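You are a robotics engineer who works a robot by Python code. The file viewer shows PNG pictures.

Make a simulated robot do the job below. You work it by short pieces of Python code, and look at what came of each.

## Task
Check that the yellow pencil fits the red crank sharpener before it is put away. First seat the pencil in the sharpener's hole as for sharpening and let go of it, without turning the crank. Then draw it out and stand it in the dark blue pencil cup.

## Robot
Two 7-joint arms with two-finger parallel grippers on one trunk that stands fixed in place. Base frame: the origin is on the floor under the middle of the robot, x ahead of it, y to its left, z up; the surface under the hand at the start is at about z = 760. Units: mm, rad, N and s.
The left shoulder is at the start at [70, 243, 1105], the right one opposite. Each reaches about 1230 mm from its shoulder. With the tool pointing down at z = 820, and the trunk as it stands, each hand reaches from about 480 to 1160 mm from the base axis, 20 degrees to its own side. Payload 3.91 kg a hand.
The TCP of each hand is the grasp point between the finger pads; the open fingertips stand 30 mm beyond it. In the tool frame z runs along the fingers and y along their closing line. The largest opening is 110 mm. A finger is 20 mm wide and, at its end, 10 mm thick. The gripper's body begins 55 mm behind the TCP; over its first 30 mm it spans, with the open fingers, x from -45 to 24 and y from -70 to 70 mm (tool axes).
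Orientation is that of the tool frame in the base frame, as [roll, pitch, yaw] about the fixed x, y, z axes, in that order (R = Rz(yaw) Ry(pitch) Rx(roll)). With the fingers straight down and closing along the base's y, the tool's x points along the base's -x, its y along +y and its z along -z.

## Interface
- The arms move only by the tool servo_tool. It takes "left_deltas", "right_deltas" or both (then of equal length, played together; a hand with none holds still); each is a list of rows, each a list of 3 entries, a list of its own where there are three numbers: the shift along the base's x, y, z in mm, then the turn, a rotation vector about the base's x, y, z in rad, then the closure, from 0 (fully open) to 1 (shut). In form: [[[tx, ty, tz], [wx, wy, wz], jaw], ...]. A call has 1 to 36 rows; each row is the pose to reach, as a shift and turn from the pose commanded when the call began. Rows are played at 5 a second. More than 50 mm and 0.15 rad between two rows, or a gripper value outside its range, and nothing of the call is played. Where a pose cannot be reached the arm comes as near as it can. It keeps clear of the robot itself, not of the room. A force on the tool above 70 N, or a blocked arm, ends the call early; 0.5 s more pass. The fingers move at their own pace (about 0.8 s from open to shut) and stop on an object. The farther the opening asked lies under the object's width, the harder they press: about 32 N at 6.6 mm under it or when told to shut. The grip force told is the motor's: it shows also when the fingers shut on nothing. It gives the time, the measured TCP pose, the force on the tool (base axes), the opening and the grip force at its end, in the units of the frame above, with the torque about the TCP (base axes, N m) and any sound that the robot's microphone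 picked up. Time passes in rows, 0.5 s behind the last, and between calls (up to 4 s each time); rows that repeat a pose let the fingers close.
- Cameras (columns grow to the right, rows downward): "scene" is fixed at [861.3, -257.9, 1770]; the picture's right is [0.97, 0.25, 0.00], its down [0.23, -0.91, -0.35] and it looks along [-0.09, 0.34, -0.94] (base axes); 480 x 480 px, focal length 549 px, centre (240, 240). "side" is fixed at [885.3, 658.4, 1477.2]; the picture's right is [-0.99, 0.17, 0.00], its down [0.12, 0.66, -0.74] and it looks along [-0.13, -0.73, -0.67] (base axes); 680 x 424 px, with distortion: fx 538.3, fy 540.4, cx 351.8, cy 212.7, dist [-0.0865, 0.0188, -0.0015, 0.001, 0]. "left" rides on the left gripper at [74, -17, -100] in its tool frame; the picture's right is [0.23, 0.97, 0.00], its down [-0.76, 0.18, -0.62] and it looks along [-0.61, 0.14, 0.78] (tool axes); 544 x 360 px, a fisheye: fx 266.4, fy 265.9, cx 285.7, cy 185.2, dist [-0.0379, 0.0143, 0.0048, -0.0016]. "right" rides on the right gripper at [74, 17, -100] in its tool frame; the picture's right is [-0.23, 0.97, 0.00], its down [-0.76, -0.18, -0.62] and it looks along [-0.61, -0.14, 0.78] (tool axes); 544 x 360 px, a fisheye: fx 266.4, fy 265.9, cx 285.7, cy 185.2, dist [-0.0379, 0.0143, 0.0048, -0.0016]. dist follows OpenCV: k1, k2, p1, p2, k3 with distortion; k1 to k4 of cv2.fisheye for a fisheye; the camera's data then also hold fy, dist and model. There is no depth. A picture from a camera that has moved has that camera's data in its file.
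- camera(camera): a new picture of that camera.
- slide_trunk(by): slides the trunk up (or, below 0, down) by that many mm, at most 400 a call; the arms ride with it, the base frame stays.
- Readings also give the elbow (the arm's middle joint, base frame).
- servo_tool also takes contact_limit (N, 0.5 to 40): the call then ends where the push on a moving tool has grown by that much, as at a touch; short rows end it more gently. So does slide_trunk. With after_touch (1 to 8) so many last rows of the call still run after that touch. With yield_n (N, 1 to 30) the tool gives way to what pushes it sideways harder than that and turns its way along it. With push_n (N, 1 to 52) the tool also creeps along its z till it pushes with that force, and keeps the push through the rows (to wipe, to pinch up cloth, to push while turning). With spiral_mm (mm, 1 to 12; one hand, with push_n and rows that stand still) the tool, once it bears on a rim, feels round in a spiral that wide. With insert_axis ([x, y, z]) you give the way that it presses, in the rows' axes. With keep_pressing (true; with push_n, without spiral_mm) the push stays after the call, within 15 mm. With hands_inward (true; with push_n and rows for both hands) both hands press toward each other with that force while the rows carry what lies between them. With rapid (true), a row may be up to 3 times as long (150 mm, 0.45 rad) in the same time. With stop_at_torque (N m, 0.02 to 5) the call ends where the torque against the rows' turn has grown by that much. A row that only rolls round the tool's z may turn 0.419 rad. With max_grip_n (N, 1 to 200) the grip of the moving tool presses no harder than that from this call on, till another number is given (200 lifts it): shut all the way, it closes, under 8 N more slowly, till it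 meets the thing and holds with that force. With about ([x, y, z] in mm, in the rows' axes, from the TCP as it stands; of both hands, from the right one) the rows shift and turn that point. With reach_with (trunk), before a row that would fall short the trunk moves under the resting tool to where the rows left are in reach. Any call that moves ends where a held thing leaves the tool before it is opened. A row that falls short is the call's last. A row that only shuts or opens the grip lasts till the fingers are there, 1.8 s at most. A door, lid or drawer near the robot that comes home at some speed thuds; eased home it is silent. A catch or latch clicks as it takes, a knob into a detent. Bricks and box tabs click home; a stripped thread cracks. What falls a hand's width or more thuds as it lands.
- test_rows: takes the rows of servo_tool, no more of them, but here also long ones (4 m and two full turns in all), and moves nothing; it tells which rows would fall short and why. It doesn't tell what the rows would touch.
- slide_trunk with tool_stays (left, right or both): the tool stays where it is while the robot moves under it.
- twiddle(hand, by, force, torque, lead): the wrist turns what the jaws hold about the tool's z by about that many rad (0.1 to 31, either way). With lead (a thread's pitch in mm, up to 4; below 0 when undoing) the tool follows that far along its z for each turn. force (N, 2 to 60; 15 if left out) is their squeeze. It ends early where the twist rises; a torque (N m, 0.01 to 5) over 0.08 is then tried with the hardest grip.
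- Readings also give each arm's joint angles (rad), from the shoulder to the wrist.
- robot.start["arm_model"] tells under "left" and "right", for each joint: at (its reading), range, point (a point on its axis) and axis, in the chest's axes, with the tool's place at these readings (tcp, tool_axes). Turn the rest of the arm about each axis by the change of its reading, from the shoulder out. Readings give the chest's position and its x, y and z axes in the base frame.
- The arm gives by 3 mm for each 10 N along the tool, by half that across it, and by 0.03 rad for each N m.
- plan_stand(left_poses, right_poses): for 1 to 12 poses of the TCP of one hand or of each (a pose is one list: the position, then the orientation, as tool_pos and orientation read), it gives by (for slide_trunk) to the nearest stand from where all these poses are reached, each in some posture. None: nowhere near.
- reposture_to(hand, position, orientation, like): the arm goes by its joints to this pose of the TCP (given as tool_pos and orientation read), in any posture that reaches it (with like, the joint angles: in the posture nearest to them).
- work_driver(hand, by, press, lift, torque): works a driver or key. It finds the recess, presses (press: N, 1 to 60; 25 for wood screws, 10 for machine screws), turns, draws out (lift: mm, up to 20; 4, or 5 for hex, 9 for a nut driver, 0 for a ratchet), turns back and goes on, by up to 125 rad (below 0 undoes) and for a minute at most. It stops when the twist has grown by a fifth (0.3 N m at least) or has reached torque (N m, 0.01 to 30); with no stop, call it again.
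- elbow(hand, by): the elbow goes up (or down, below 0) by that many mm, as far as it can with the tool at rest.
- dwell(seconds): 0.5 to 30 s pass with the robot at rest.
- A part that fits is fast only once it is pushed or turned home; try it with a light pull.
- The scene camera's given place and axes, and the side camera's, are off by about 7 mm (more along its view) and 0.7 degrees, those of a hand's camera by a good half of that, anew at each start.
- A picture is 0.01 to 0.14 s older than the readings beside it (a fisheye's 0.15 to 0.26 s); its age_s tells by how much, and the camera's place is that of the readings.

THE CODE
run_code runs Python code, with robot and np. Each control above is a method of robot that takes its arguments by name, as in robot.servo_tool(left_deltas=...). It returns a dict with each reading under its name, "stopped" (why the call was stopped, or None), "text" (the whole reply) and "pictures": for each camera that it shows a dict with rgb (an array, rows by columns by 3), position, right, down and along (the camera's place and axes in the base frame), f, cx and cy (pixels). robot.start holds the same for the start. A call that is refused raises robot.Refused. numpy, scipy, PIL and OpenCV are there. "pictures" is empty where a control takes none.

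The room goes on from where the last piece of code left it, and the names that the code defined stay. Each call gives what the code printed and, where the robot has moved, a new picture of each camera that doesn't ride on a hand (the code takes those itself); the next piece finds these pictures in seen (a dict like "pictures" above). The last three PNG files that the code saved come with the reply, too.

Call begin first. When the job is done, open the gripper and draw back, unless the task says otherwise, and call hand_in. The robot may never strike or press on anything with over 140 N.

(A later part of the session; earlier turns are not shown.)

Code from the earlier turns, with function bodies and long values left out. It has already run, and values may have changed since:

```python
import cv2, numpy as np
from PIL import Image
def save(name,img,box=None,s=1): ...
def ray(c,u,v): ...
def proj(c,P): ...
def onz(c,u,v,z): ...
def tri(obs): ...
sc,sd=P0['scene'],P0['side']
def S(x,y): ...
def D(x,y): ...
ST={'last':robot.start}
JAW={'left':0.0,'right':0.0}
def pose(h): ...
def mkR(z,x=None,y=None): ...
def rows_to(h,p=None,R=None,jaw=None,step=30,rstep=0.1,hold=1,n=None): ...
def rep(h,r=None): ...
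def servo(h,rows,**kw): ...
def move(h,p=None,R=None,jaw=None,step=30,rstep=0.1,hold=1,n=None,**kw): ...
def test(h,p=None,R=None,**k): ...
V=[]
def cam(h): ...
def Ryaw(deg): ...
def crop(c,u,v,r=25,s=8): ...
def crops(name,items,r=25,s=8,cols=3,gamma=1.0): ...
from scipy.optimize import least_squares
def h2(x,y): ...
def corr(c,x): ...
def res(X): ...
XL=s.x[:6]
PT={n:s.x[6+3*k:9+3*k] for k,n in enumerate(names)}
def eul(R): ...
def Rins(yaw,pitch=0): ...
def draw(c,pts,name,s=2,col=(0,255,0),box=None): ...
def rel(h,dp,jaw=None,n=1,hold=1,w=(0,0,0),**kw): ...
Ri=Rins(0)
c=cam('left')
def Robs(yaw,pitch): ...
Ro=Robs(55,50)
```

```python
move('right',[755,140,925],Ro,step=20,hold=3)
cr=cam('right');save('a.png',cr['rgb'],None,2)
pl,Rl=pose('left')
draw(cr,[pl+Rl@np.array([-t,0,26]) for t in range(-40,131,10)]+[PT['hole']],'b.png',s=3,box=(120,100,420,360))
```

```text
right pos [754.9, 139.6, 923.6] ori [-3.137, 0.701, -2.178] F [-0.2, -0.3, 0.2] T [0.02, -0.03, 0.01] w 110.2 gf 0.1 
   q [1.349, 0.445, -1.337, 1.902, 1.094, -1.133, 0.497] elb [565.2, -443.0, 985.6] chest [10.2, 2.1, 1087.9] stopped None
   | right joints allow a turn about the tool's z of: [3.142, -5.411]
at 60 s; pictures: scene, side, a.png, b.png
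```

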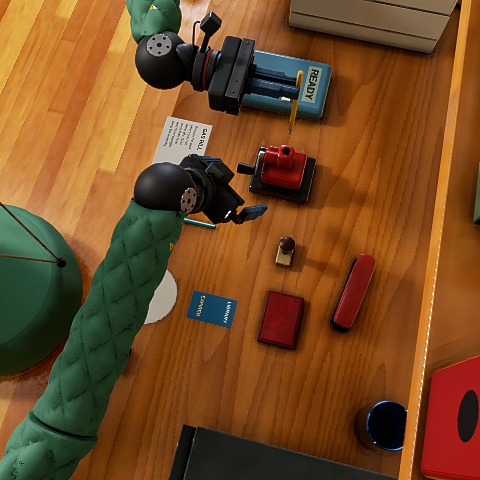

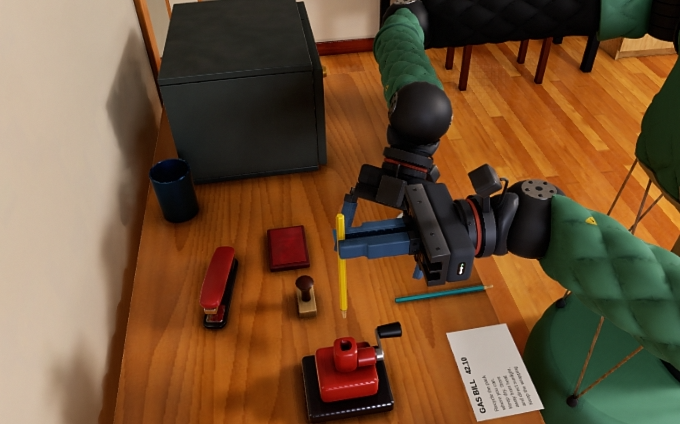

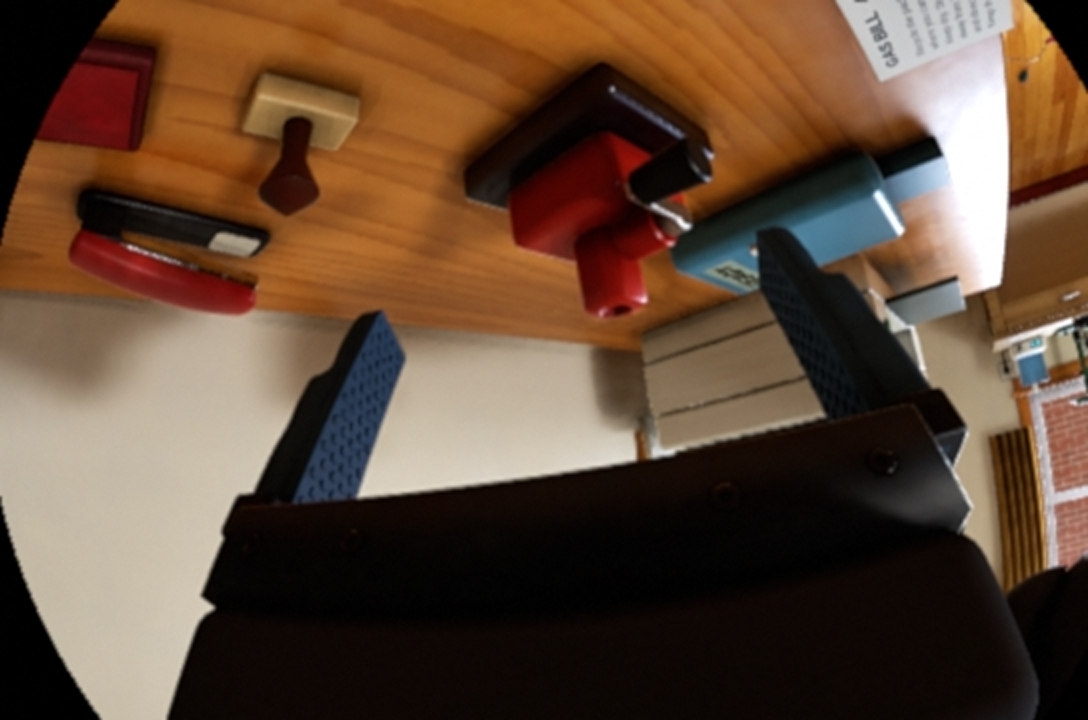

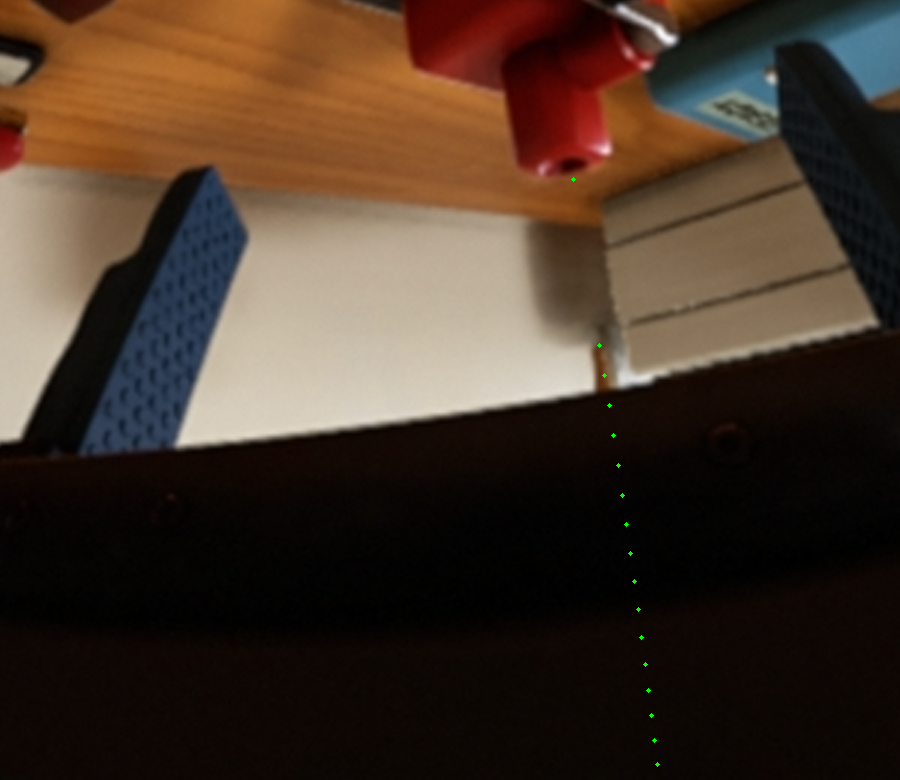

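```python
move('right',[750,135,950],Ro,step=20,hold=1)
move('left',[802.8,260.6,1010],Ri,step=8,hold=4,contact_limit=3)
def look(name='a.png',P=None):
    P=np.array([829,260.6,872.]) if P is None else P
    cr=cam('right');cs=cam('scene');cd=cam('side')
    ims=[]
    for c,r,s in((cr,32,9),(cd,32,9),(cs,24,12)):
        uv=np.round(proj(c,P)[0]);im=crop(c,uv[0],uv[1],r,s)
        if c is cr: im=im
        ims.append(im);print('centre',uv,'scale',s,'half',r)
    Image.fromarray((255*(np.hstack(ims)/255.)**0.8).astype(np.uint8)).save(name)
    return cr,cd,cs
cr,cd,cs=look()
```

```text
right pos [747.6, 135.8, 950.8] ori [-3.137, 0.7, -2.178] F [-1.3, -0.1, 0.2] T [0.01, 0.02, -0.02] w 110.2 gf 0.0 
   q [1.375, 0.449, -1.314, 1.92, 1.124, -1.164, 0.506] elb [567.8, -444.4, 999.8] chest [10.3, 2.3, 1087.8] stopped None
   | right joints allow a turn about the tool's z of: [3.142, -3.665]
left pos [802.7, 260.5, 1010.2] ori [2.697, -1.569, 0.445] F [-0.2, 0.4, 0.2] T [-0.01, 0.0, -0.02] w 6.4 gf 25.8 
   q [1.597, 1.054, -1.754, 2.203, -0.152, -1.162, -1.421] elb [367.8, 697.6, 1088.7] chest [10.3, 2.2, 1087.8] stopped None
   | left joints allow a turn about the tool's z of: [2.094, -6.283]
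centre [303. 136.] scale 9 half 32
centre [342. 349.] scale 9 half 32
centre [293. 154.] scale 12 half 24
at 64 s; pictures: scene, side, a.png
```

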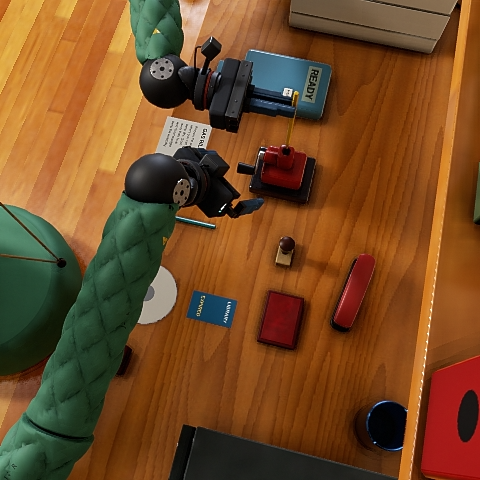

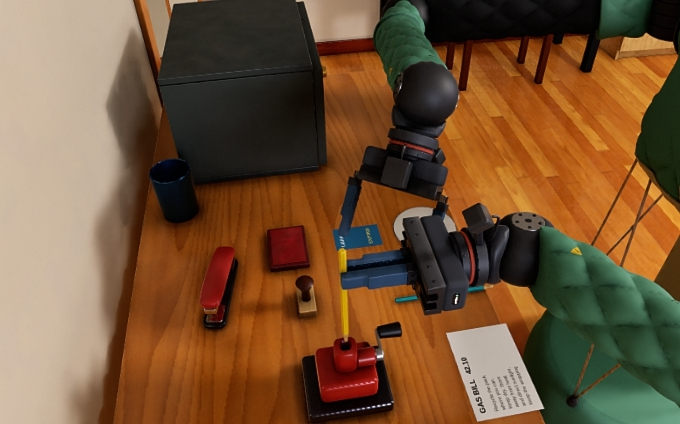

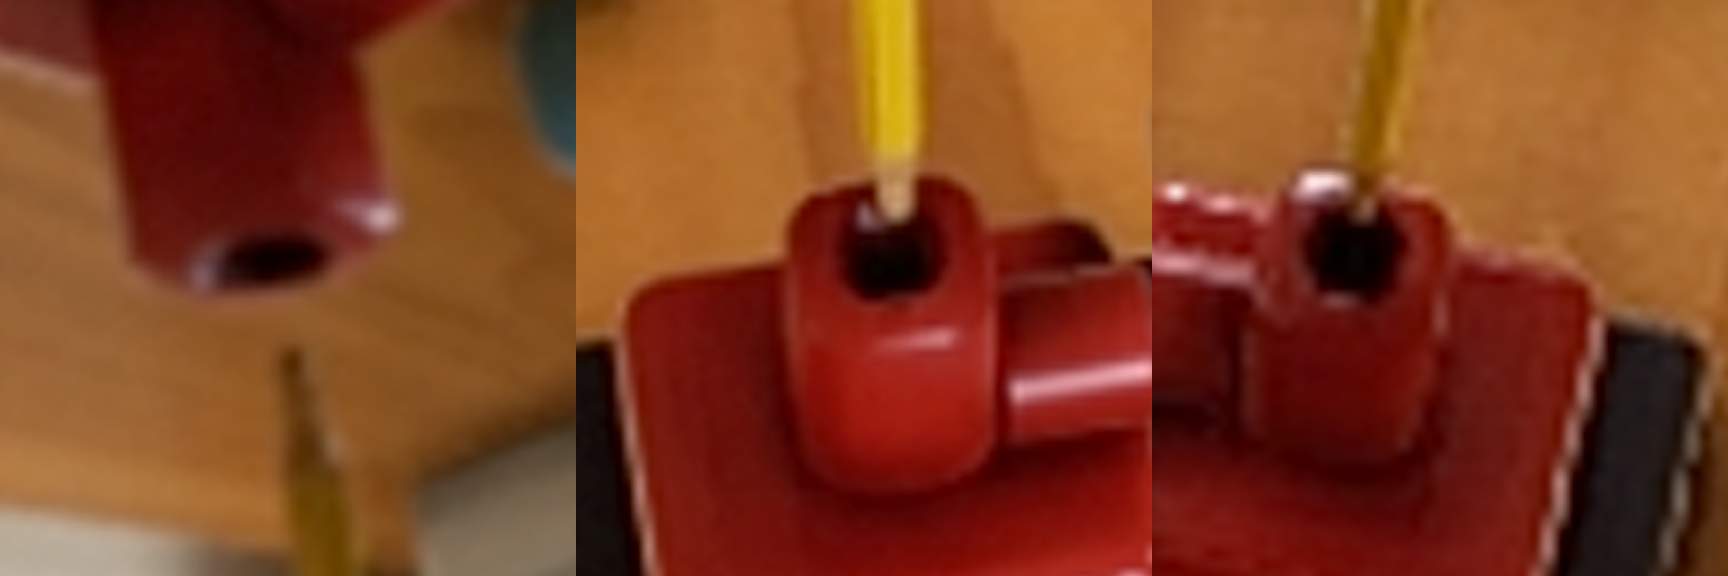

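```python
def px(k,x,y):
    c,u,v,r,s=[(cr,303,136,32,9),(cd,342,349,32,9),(cs,293,154,24,12)][k]
    return (c,u-r+(x-576*k)/s,v-r+y/s)
holeo=[px(0,262,262),px(1,890,252),px(2,1352,249)]
tipo=[px(0,291,348),px(1,898,216),px(2,1363,212)]
Hh=np.array([829,260.6,870.])
def f(x): return np.concatenate([(proj(h[0],Hh+x)[0]-proj(h[0],Hh)[0])-(np.array(t[1:])-np.array(h[1:])) for h,t in zip(holeo,tipo)])
s=least_squares(f,np.zeros(3));print(s.x,s.fun)
for c in(cr,cd,cs): print(proj(c,Hh+[0,0,30])-proj(c,Hh))
print('obs dirs', (330-291)/(576-348), (886-898)/216,(1403-1363)/212)
save('a.png',cd['rgb'],(310,240,400,380),7)
```

```text
[-0.648  1.355 11.159] [-0.239 -0.152 -0.342 -0.034 -0.558 -0.642]
[[ 4.666 25.891]]
[[ -0.301 -13.242]]
[[ 1.486 -8.272]]
obs dirs 0.17105263157894737 -0.05555555555555555 0.18867924528301888
at 64 s; pictures: a.png
```

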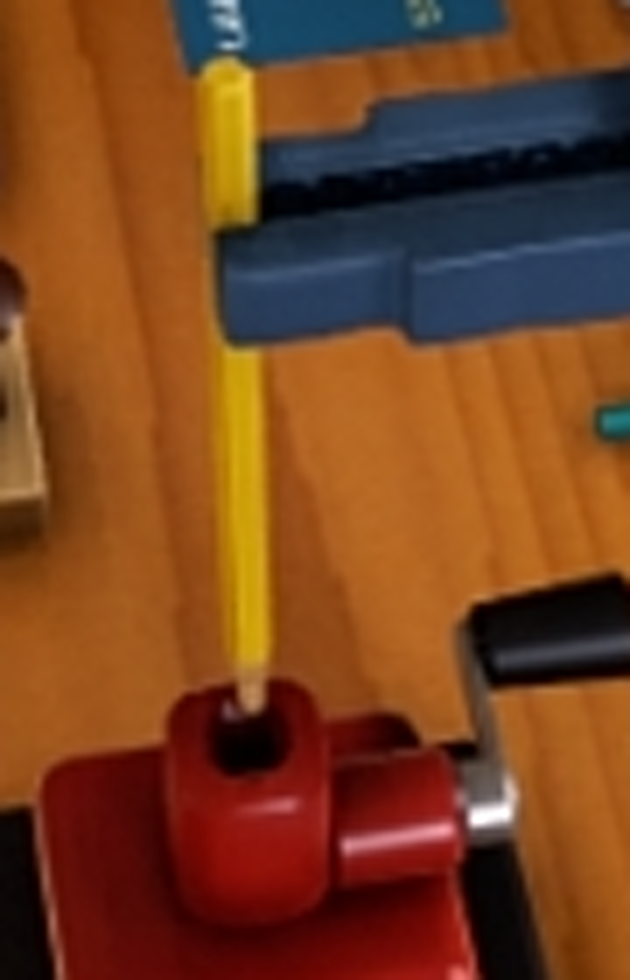

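```python
rel('left',[0.7,-1.2,-5],n=3,hold=2,contact_limit=3)
rel('left',[0,0,-24],n=12,hold=2,contact_limit=3)
cr,cd,cs=look()
```

```text
left pos [804.1, 258.3, 1006.8] ori [2.686, -1.569, 0.46] F [0.0, -0.5, 0.3] T [0.01, 0.01, 0.02] w 6.4 gf 25.9 
   q [1.592, 1.049, -1.754, 2.199, -0.159, -1.164, -1.415] elb [368.7, 690.9, 1085.6] chest [10.3, 2.2, 1087.8] stopped None
   | left joints allow a turn about the tool's z of: [2.094, -6.283]
left pos [802.7, 259.8, 983.0] ori [2.667, -1.57, 0.478] F [-0.9, -0.2, 0.5] T [0.01, 0.02, -0.01] w 6.4 gf 25.8 
   q [1.531, 1.044, -1.759, 2.187, -0.227, -1.168, -1.386] elb [372.3, 688.4, 1079.8] chest [10.3, 3.4, 1098.0] stopped None
   | left joints allow a turn about the tool's z of: [2.094, -6.283]
centre [303. 136.] scale 9 half 32
centre [342. 349.] scale 9 half 32
centre [293. 154.] scale 12 half 24
at 69 s; pictures: scene, side, a.png
```

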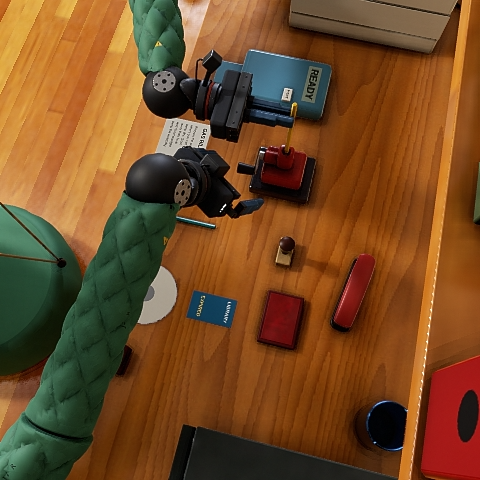

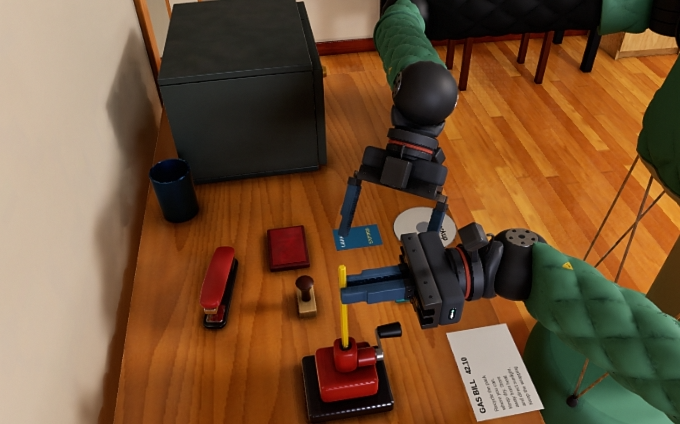

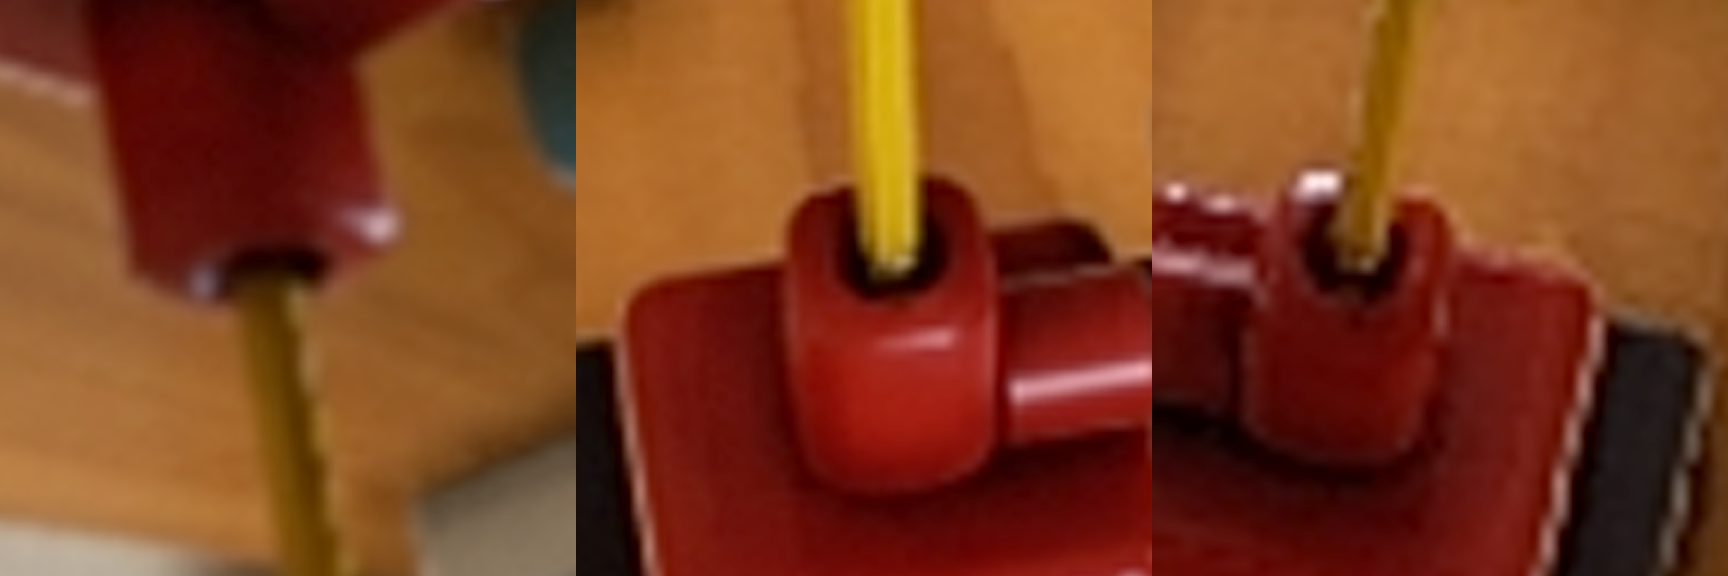

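```python
move('right',[760,90,950],Robs(62,50),step=15,hold=1)
r=rel('left',[0,0,-45],n=30,hold=2,contact_limit=3)
cr,cd,cs=look()
c=cam('left');save('b.png',c['rgb'],None,2)
```

```text
right pos [762.5, 88.7, 947.2] ori [-3.14, 0.701, -2.062] F [-0.4, -0.4, 0.1] T [0.01, 0.04, -0.01] w 110.2 gf 0.1 
   q [1.344, 0.536, -1.293, 1.911, 1.244, -1.101, 0.279] elb [544.6, -488.8, 999.6] chest [10.3, 3.2, 1098.1] stopped None
   | right joints allow a turn about the tool's z of: [3.316, -3.316]
left pos [805.2, 260.2, 957.3] ori [2.342, -1.569, 0.802] F [0.7, -0.1, -0.3] T [0.0, 0.01, 0.01] w 6.4 gf 26.1 
   q [1.489, 1.038, -1.763, 2.173, -0.276, -1.168, -1.36] elb [374.1, 690.7, 1062.5] chest [10.4, 3.0, 1098.0] stopped stopped in row 20 (left hand): the force on the tool changed by as much as was asked; the commanded pose now lies on the row's line, as far along as the tool got
   | left joints allow a turn about the tool's z of: [2.094, -6.283]
   | stopped in row 20 (left hand): the force on the tool changed by as much as was asked; the commanded pose now lies on the row's line, as far along as the tool got
centre [321. 145.] scale 9 half 32
centre [342. 349.] scale 9 half 32
centre [293. 154.] scale 12 half 24
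at 75 s; pictures: scene, side, a.png, b.png
```

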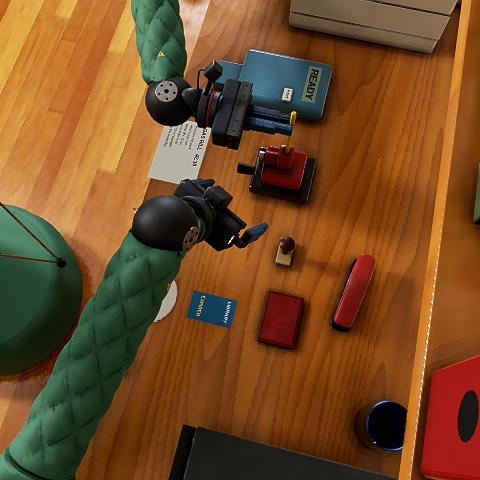

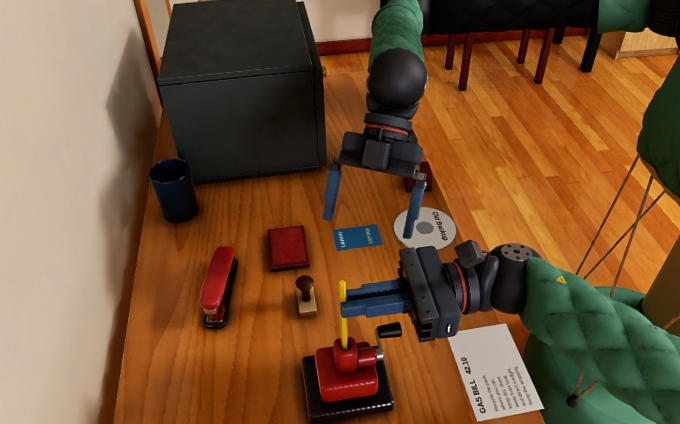

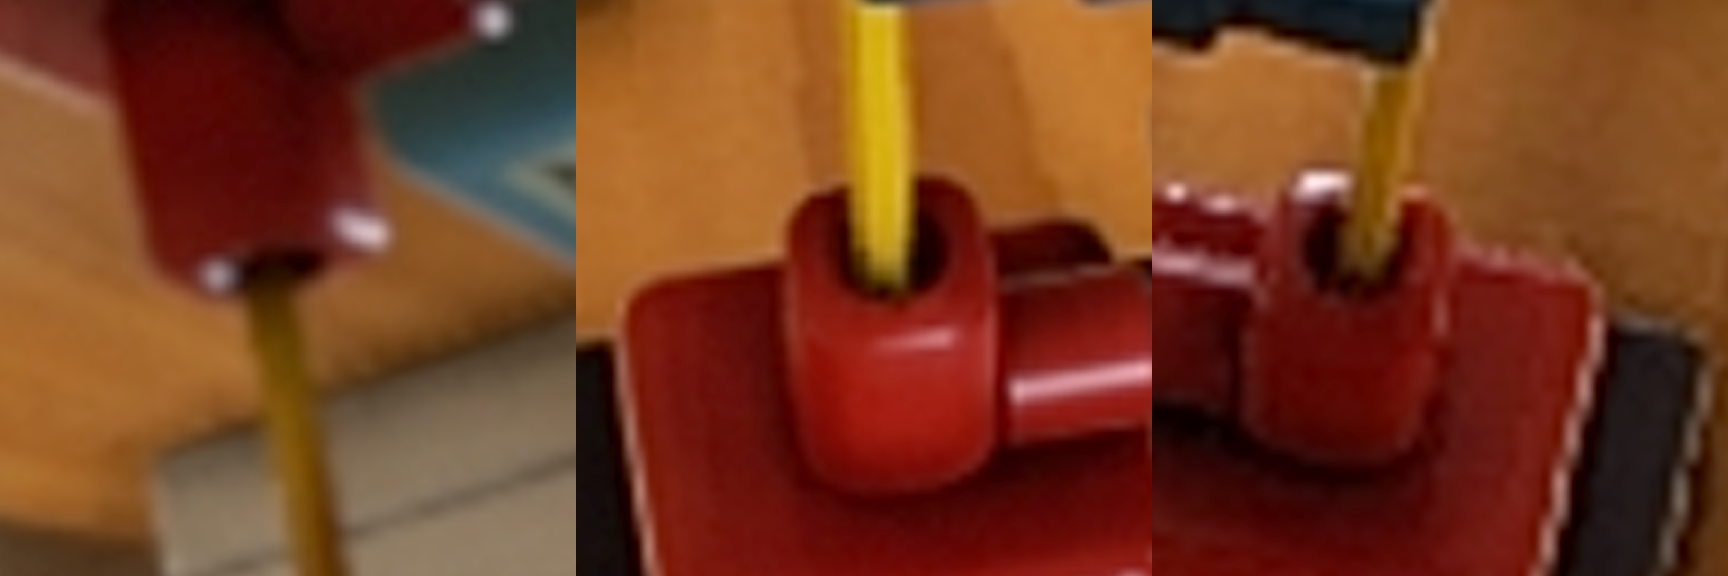

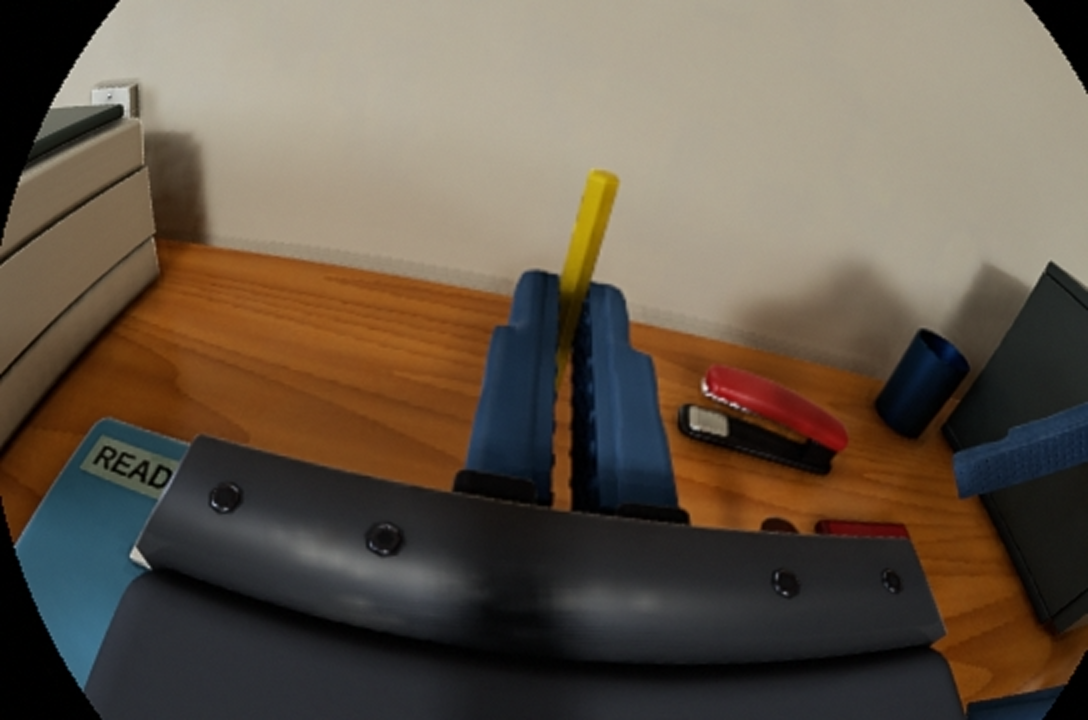

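```python
r=rel('left',[-1.2,0,0],n=2,hold=1)
r=rel('left',[0,0,-6],n=12,hold=2,contact_limit=5)
r=robot.dwell(seconds=1);ST['last']=r;rep('left')
c=cam('left');save('b.png',c['rgb'],(220,60,380,260),4)
```

```text
left pos [803.1, 260.2, 956.5] ori [0.697, -1.569, 2.446] F [0.0, 0.5, 3.3] T [0.04, -0.12, -0.01] w 6.4 gf 26.1 
   q [1.487, 1.04, -1.763, 2.175, -0.283, -1.169, -1.358] elb [371.4, 691.1, 1066.7] chest [10.1, 2.9, 1098.1] stopped None
   | left joints allow a turn about the tool's z of: [2.094, -6.283]
left pos [803.5, 259.9, 956.5] ori [0.291, -1.57, 2.858] F [0.5, -0.8, 1.2] T [-0.01, -0.03, -0.01] w 6.4 gf 25.9 
   q [1.485, 1.038, -1.761, 2.175, -0.281, -1.171, -1.36] elb [375.2, 692.9, 1063.7] chest [10.3, 3.0, 1098.0] stopped stopped in row 6 (left hand): the force on the tool changed by as much as was asked; the commanded pose now lies on the row's line, as far along as the tool got
   | left joints allow a turn about the tool's z of: [2.094, -6.283]
   | stopped in row 6 (left hand): the force on the tool changed by as much as was asked; the commanded pose now lies on the row's line, as far along as the tool got
left pos [803.3, 259.8, 956.6] ori [0.828, -1.569, 2.315] F [-0.4, -0.4, 0.0] T [-0.02, 0.01, 0.01] w 6.4 gf 25.7 
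   q [1.485, 1.038, -1.761, 2.175, -0.281, -1.171, -1.36] elb [375.2, 692.9, 1063.7] chest [10.3, 3.0, 1098.0] stopped None
at 78 s; pictures: scene, side, b.png
```

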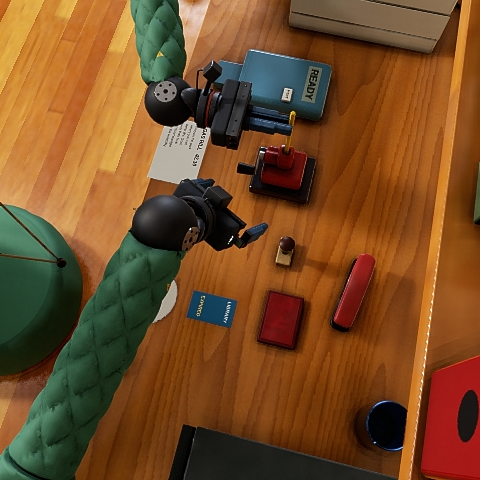

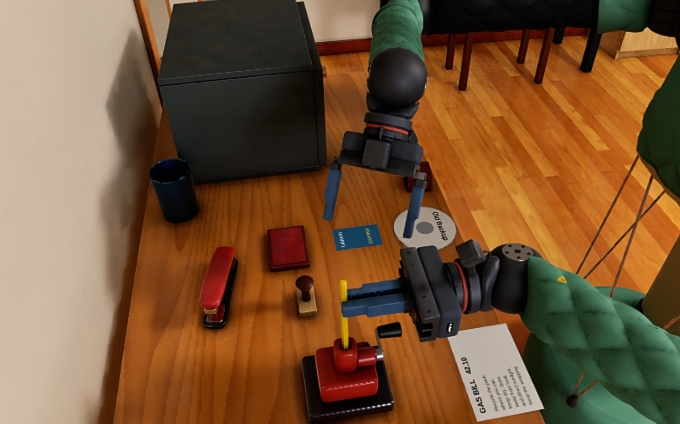

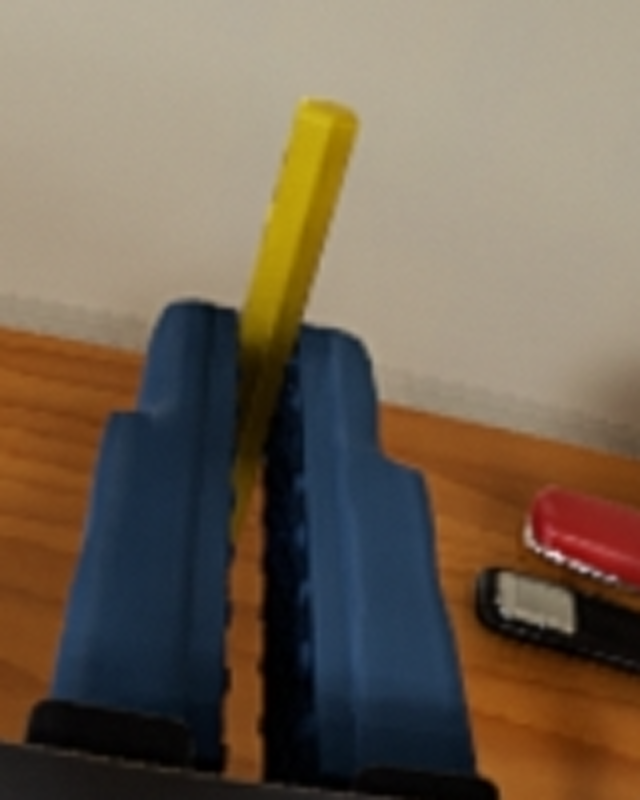

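```python
rows=[[[0,0,0],[0,0,0],j] for j in (0.9,0.85,0.75,0.6,0.5,0.5,0.5)]
servo('left',rows)
rel('left',[-55,0,10],n=5,hold=2)
r=robot.dwell(seconds=4);ST['last']=r
cr,cd,cs=look()
cL=cam('left');save('b.png',cL['rgb'],None,2);save('c.png',cr['rgb'],None,2)
```

```text
left pos [804.1, 259.6, 956.8] ori [2.067, -1.564, 1.078] F [-0.2, -0.6, 0.6] T [0.0, 0.03, -0.01] w 55.6 gf 0.1 
   q [1.485, 1.04, -1.759, 2.173, -0.276, -1.168, -1.358] elb [375.2, 692.9, 1063.7] chest [10.3, 3.0, 1098.0] stopped None
   | left joints allow a turn about the tool's z of: [2.094, -6.283]
left pos [748.1, 259.6, 966.8] ori [2.15, -1.566, 0.995] F [0.0, 0.2, 0.1] T [0.02, 0.02, 0.0] w 55.6 gf 0.1 
   q [1.471, 1.098, -1.749, 2.299, -0.278, -1.234, -1.389] elb [347.1, 705.4, 1065.9] chest [9.9, 3.1, 1098.0] stopped None
   | left joints allow a turn about the tool's z of: [2.094, -6.283]
centre [321. 144.] scale 9 half 32
centre [342. 349.] scale 9 half 32
centre [293. 154.] scale 12 half 24
at 85 s; pictures: scene, side, a.png, b.png, c.png
```

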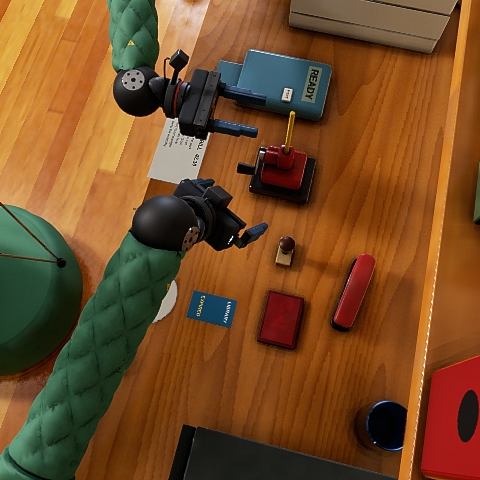

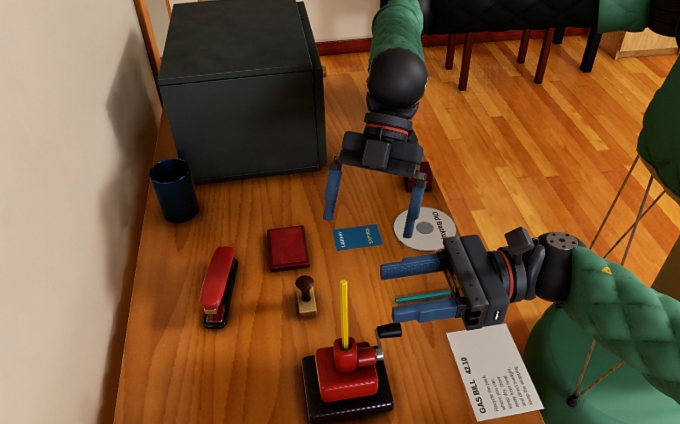

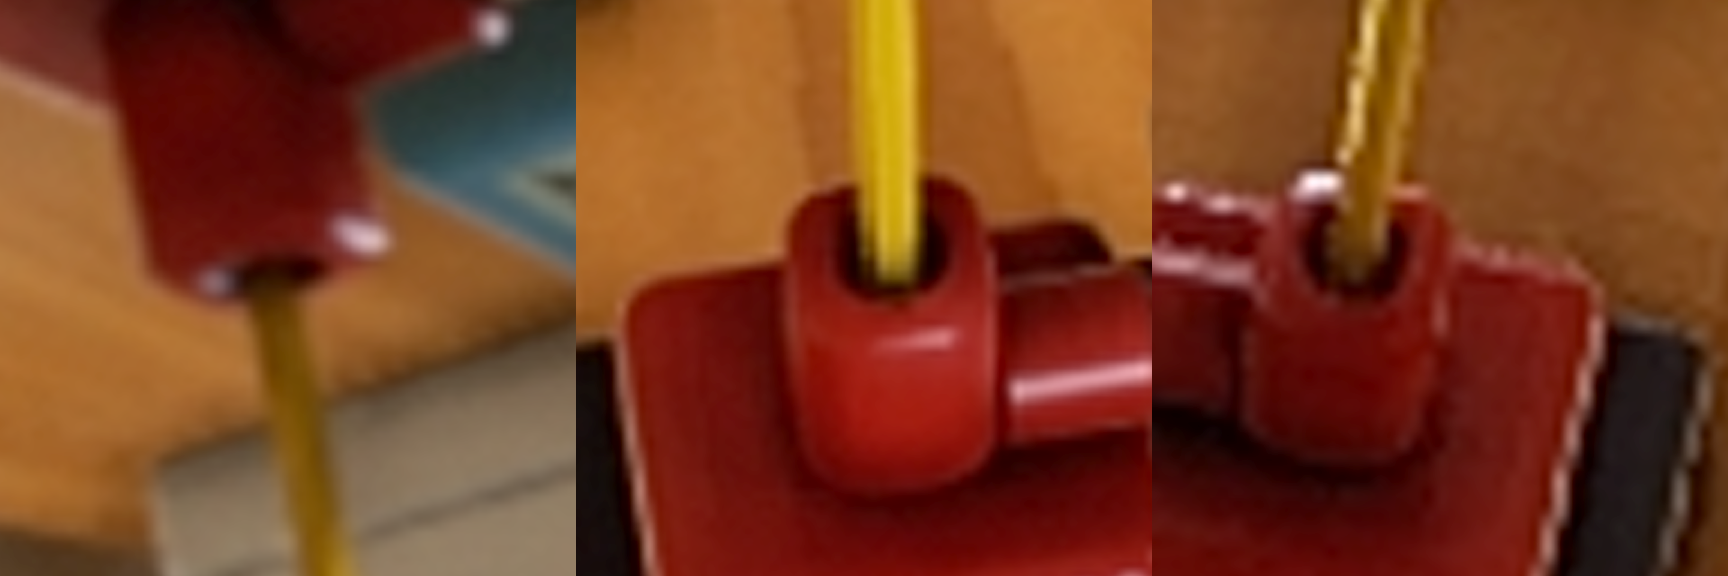

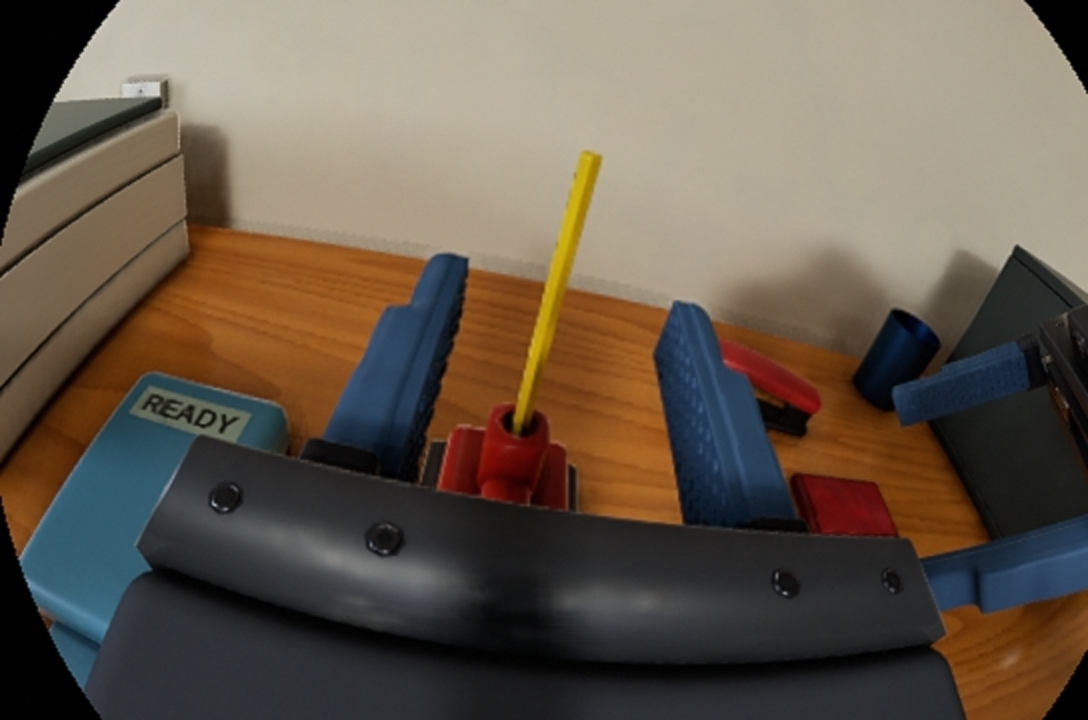

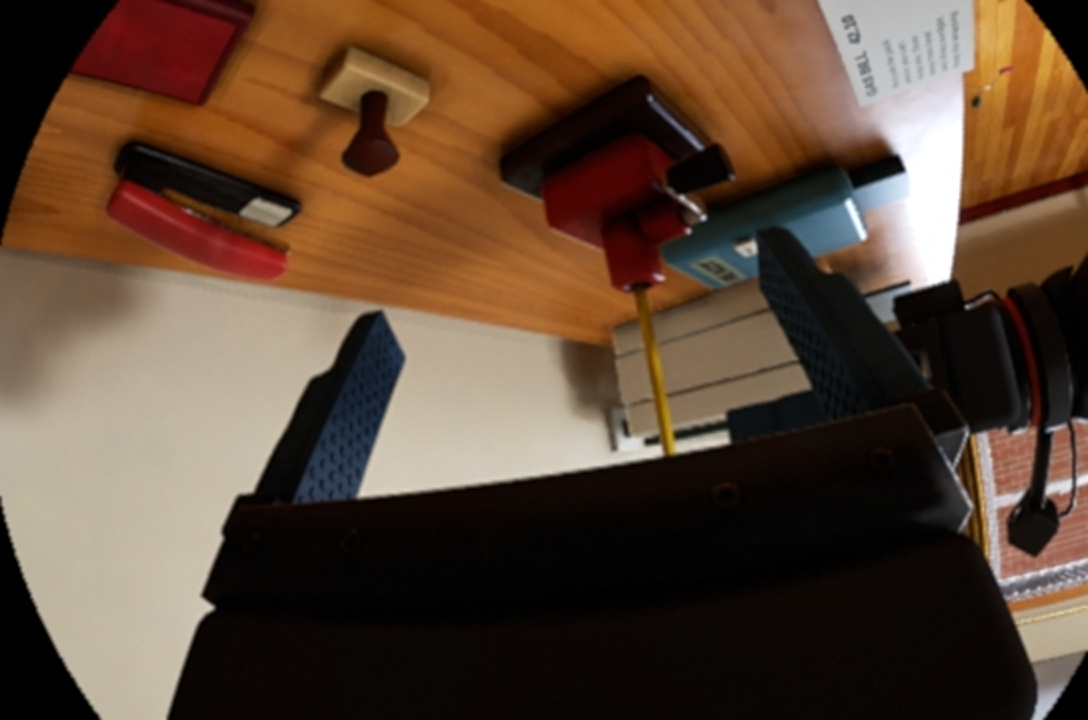

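```python
move('right',[720,0,1060],None,step=25,hold=0)
move('right',[690,-200,1090],Robs(5,60),step=25,hold=3)
cr2=cam('right');save('a.png',cr2['rgb'],None,2)
for pit in(0,20,35):
    print(robot.plan_stand(left_poses=[[1075,-165,1040]+eul(Rins(-35,pit)),[1075,-165,910]+eul(Rins(-35,pit))])['text'])
    test('left',[1075,-165,910],Rins(-35,pit))
C=np.array([1085,-175,860.])
crops('b.png',[(c,*np.round(proj(c,C-[0,0,40])[0])) for c in (corr(V[5],XL),corr(cL,XL),corr(V[4],XL),cr2,cd,cs)],r=50,s=4,gamma=0.6)
for c in (corr(V[5],XL),corr(cL,XL),corr(V[4],XL),cr2,cd,cs): print(np.round(proj(c,C-[0,0,40])[0]))
```

```text
right pos [718.1, 0.8, 1060.0] ori [-3.14, 0.701, -2.062] F [0.3, -0.5, -0.4] T [0.03, 0.03, -0.03] w 110.2 gf 0.1 
   q [1.435, 0.693, -1.18, 2.047, 1.426, -1.204, 0.265] elb [507.1, -562.5, 1051.5] chest [9.3, 1.5, 1098.8] stopped None
   | right joints allow a turn about the tool's z of: [2.793, -3.142]
right pos [691.8, -201.0, 1092.5] ori [-3.139, 0.528, -3.049] F [-0.2, -0.4, 0.1] T [-0.01, -0.01, 0.01] w 110.2 gf 0.0 
   q [1.583, 0.935, -1.215, 2.194, 1.295, -1.641, 1.108] elb [418.0, -658.1, 1110.9] chest [8.9, 0.1, 1094.9] stopped None
   | right joints allow a turn about the tool's z of: [1.92, -4.014]
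solution.py:74: UserWarning: Gimbal lock detected. Setting third angle to zero since it is not possible to uniquely determine all angles.
by: -100.0
every row is in reach
by: 0.0
every row is in reach
by: 0.0
every row is in reach
[499. 231.]
[450. 177.]
[461. 260.]
[302. 133.]
[175. 191.]
[385. 431.]
at 90 s; pictures: scene, side, a.png, b.png
```

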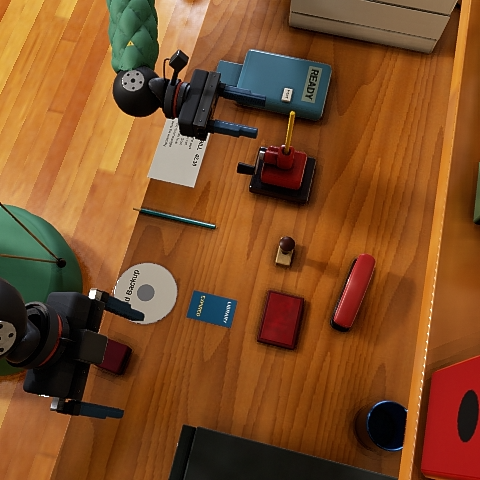

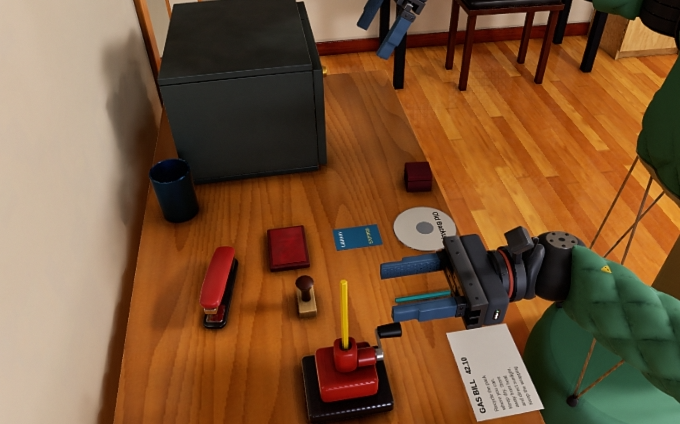

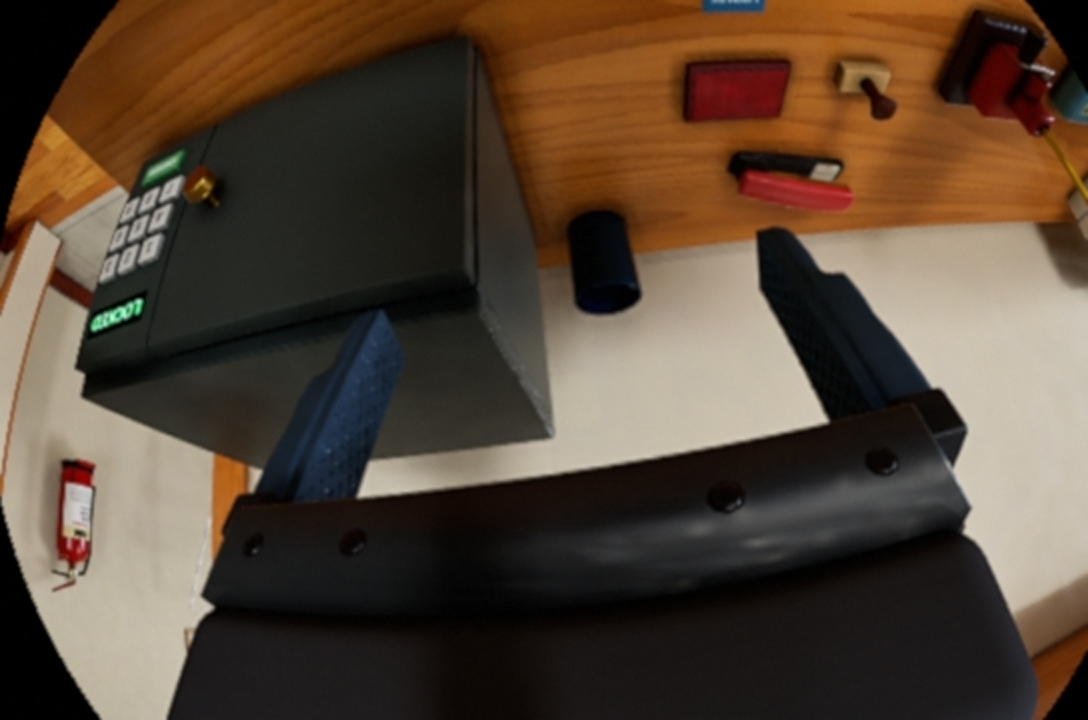

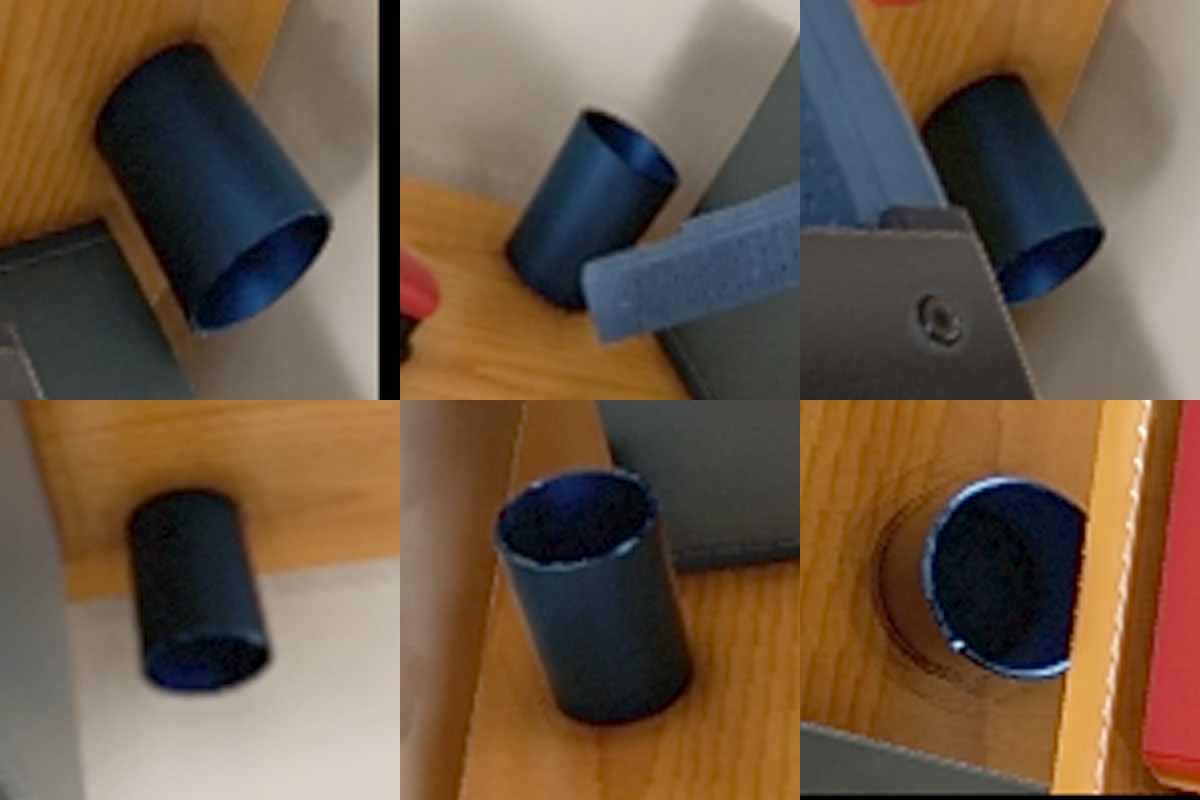

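```python
cs6=(corr(V[5],XL),corr(cL,XL),corr(V[4],XL),cr2,cd,cs)
cen=[(499,231),(450,177),(461,260),(302,133),(175,191),(385,431)]
def q(k,x,y): return (cs6[k],cen[k][0]-50+(x-400*(k%3))/4,cen[k][1]-50+(y-400*(k//3))/4)
CUP,e=tri([q(0,262,273),q(1,631,147),q(3,207,664),q(4,578,520)]);print(CUP,e,onz(*q(5,1016,577),CUP[2]))
print('diam',np.linalg.norm(onz(*q(4,495,532),CUP[2])-onz(*q(4,660,505),CUP[2])))
print('safe',tri([(cr2,*h2(553,435)),(sd,160,83),(corr(cL,XL),*h2(1017,246))]))
print('desk back',onz(cr2,*h2(680,245),760))
top=tri([(corr(cL,XL),*h2(591,155)),(seen['side'],343.5,281)]);print('top',top)
Rg=Rins(0,25)
Pg=np.array([829.3,259.8,976])-Rg[:,2]*12
move('left',Pg-np.array([50,0,0]),Rg,jaw=0.65,step=15,rstep=0.06,hold=1)
move('left',Pg,Rg,step=8,hold=3,contact_limit=3)
c=cam('left');p,R=pose('left')
draw(corr(c,XL),[p+R@np.array([x,0,12]) for x in(-10,0,10)]+[[829.3,259.8,z] for z in (870,900,930,997)],'a.png',col=(255,0,255))
```

```text
[1088.483 -177.272  862.184] [5.0, 2.8, 1.9, 4.7] [1079.322 -168.18   862.184]
diam 76.91723248303666
safe (array([1077.559, -252.129, 1007.976]), [1.3, 0.7, 0.7])
desk back [1152.915  -70.834  760.   ]
top (array([824.445, 257.304, 998.847]), [3.7, 3.7])
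left pos [767.6, 261.8, 981.2] ori [-3.139, -1.136, -0.001] F [0.5, 0.4, 0.6] T [0.04, 0.0, 0.02] w 38.3 gf 0.1 
   q [1.686, 1.079, -1.756, 2.25, 0.412, -1.162, -1.651] elb [356.4, 702.8, 1115.7] chest [9.6, -0.3, 1089.2] stopped None
   | left joints allow a turn about the tool's z of: [1.745, -6.283]
left pos [818.9, 257.4, 981.5] ori [-3.139, -1.136, -0.003] F [0.0, 0.1, -0.1] T [0.03, 0.03, 0.01] w 38.3 gf 0.1 
   q [1.674, 1.023, -1.742, 2.135, 0.428, -1.112, -1.677] elb [381.6, 682.7, 1118.0] chest [9.9, -0.3, 1089.2] stopped None
   | left joints allow a turn about the tool's z of: [1.745, -6.283]
at 95 s; pictures: scene, side, a.png
```

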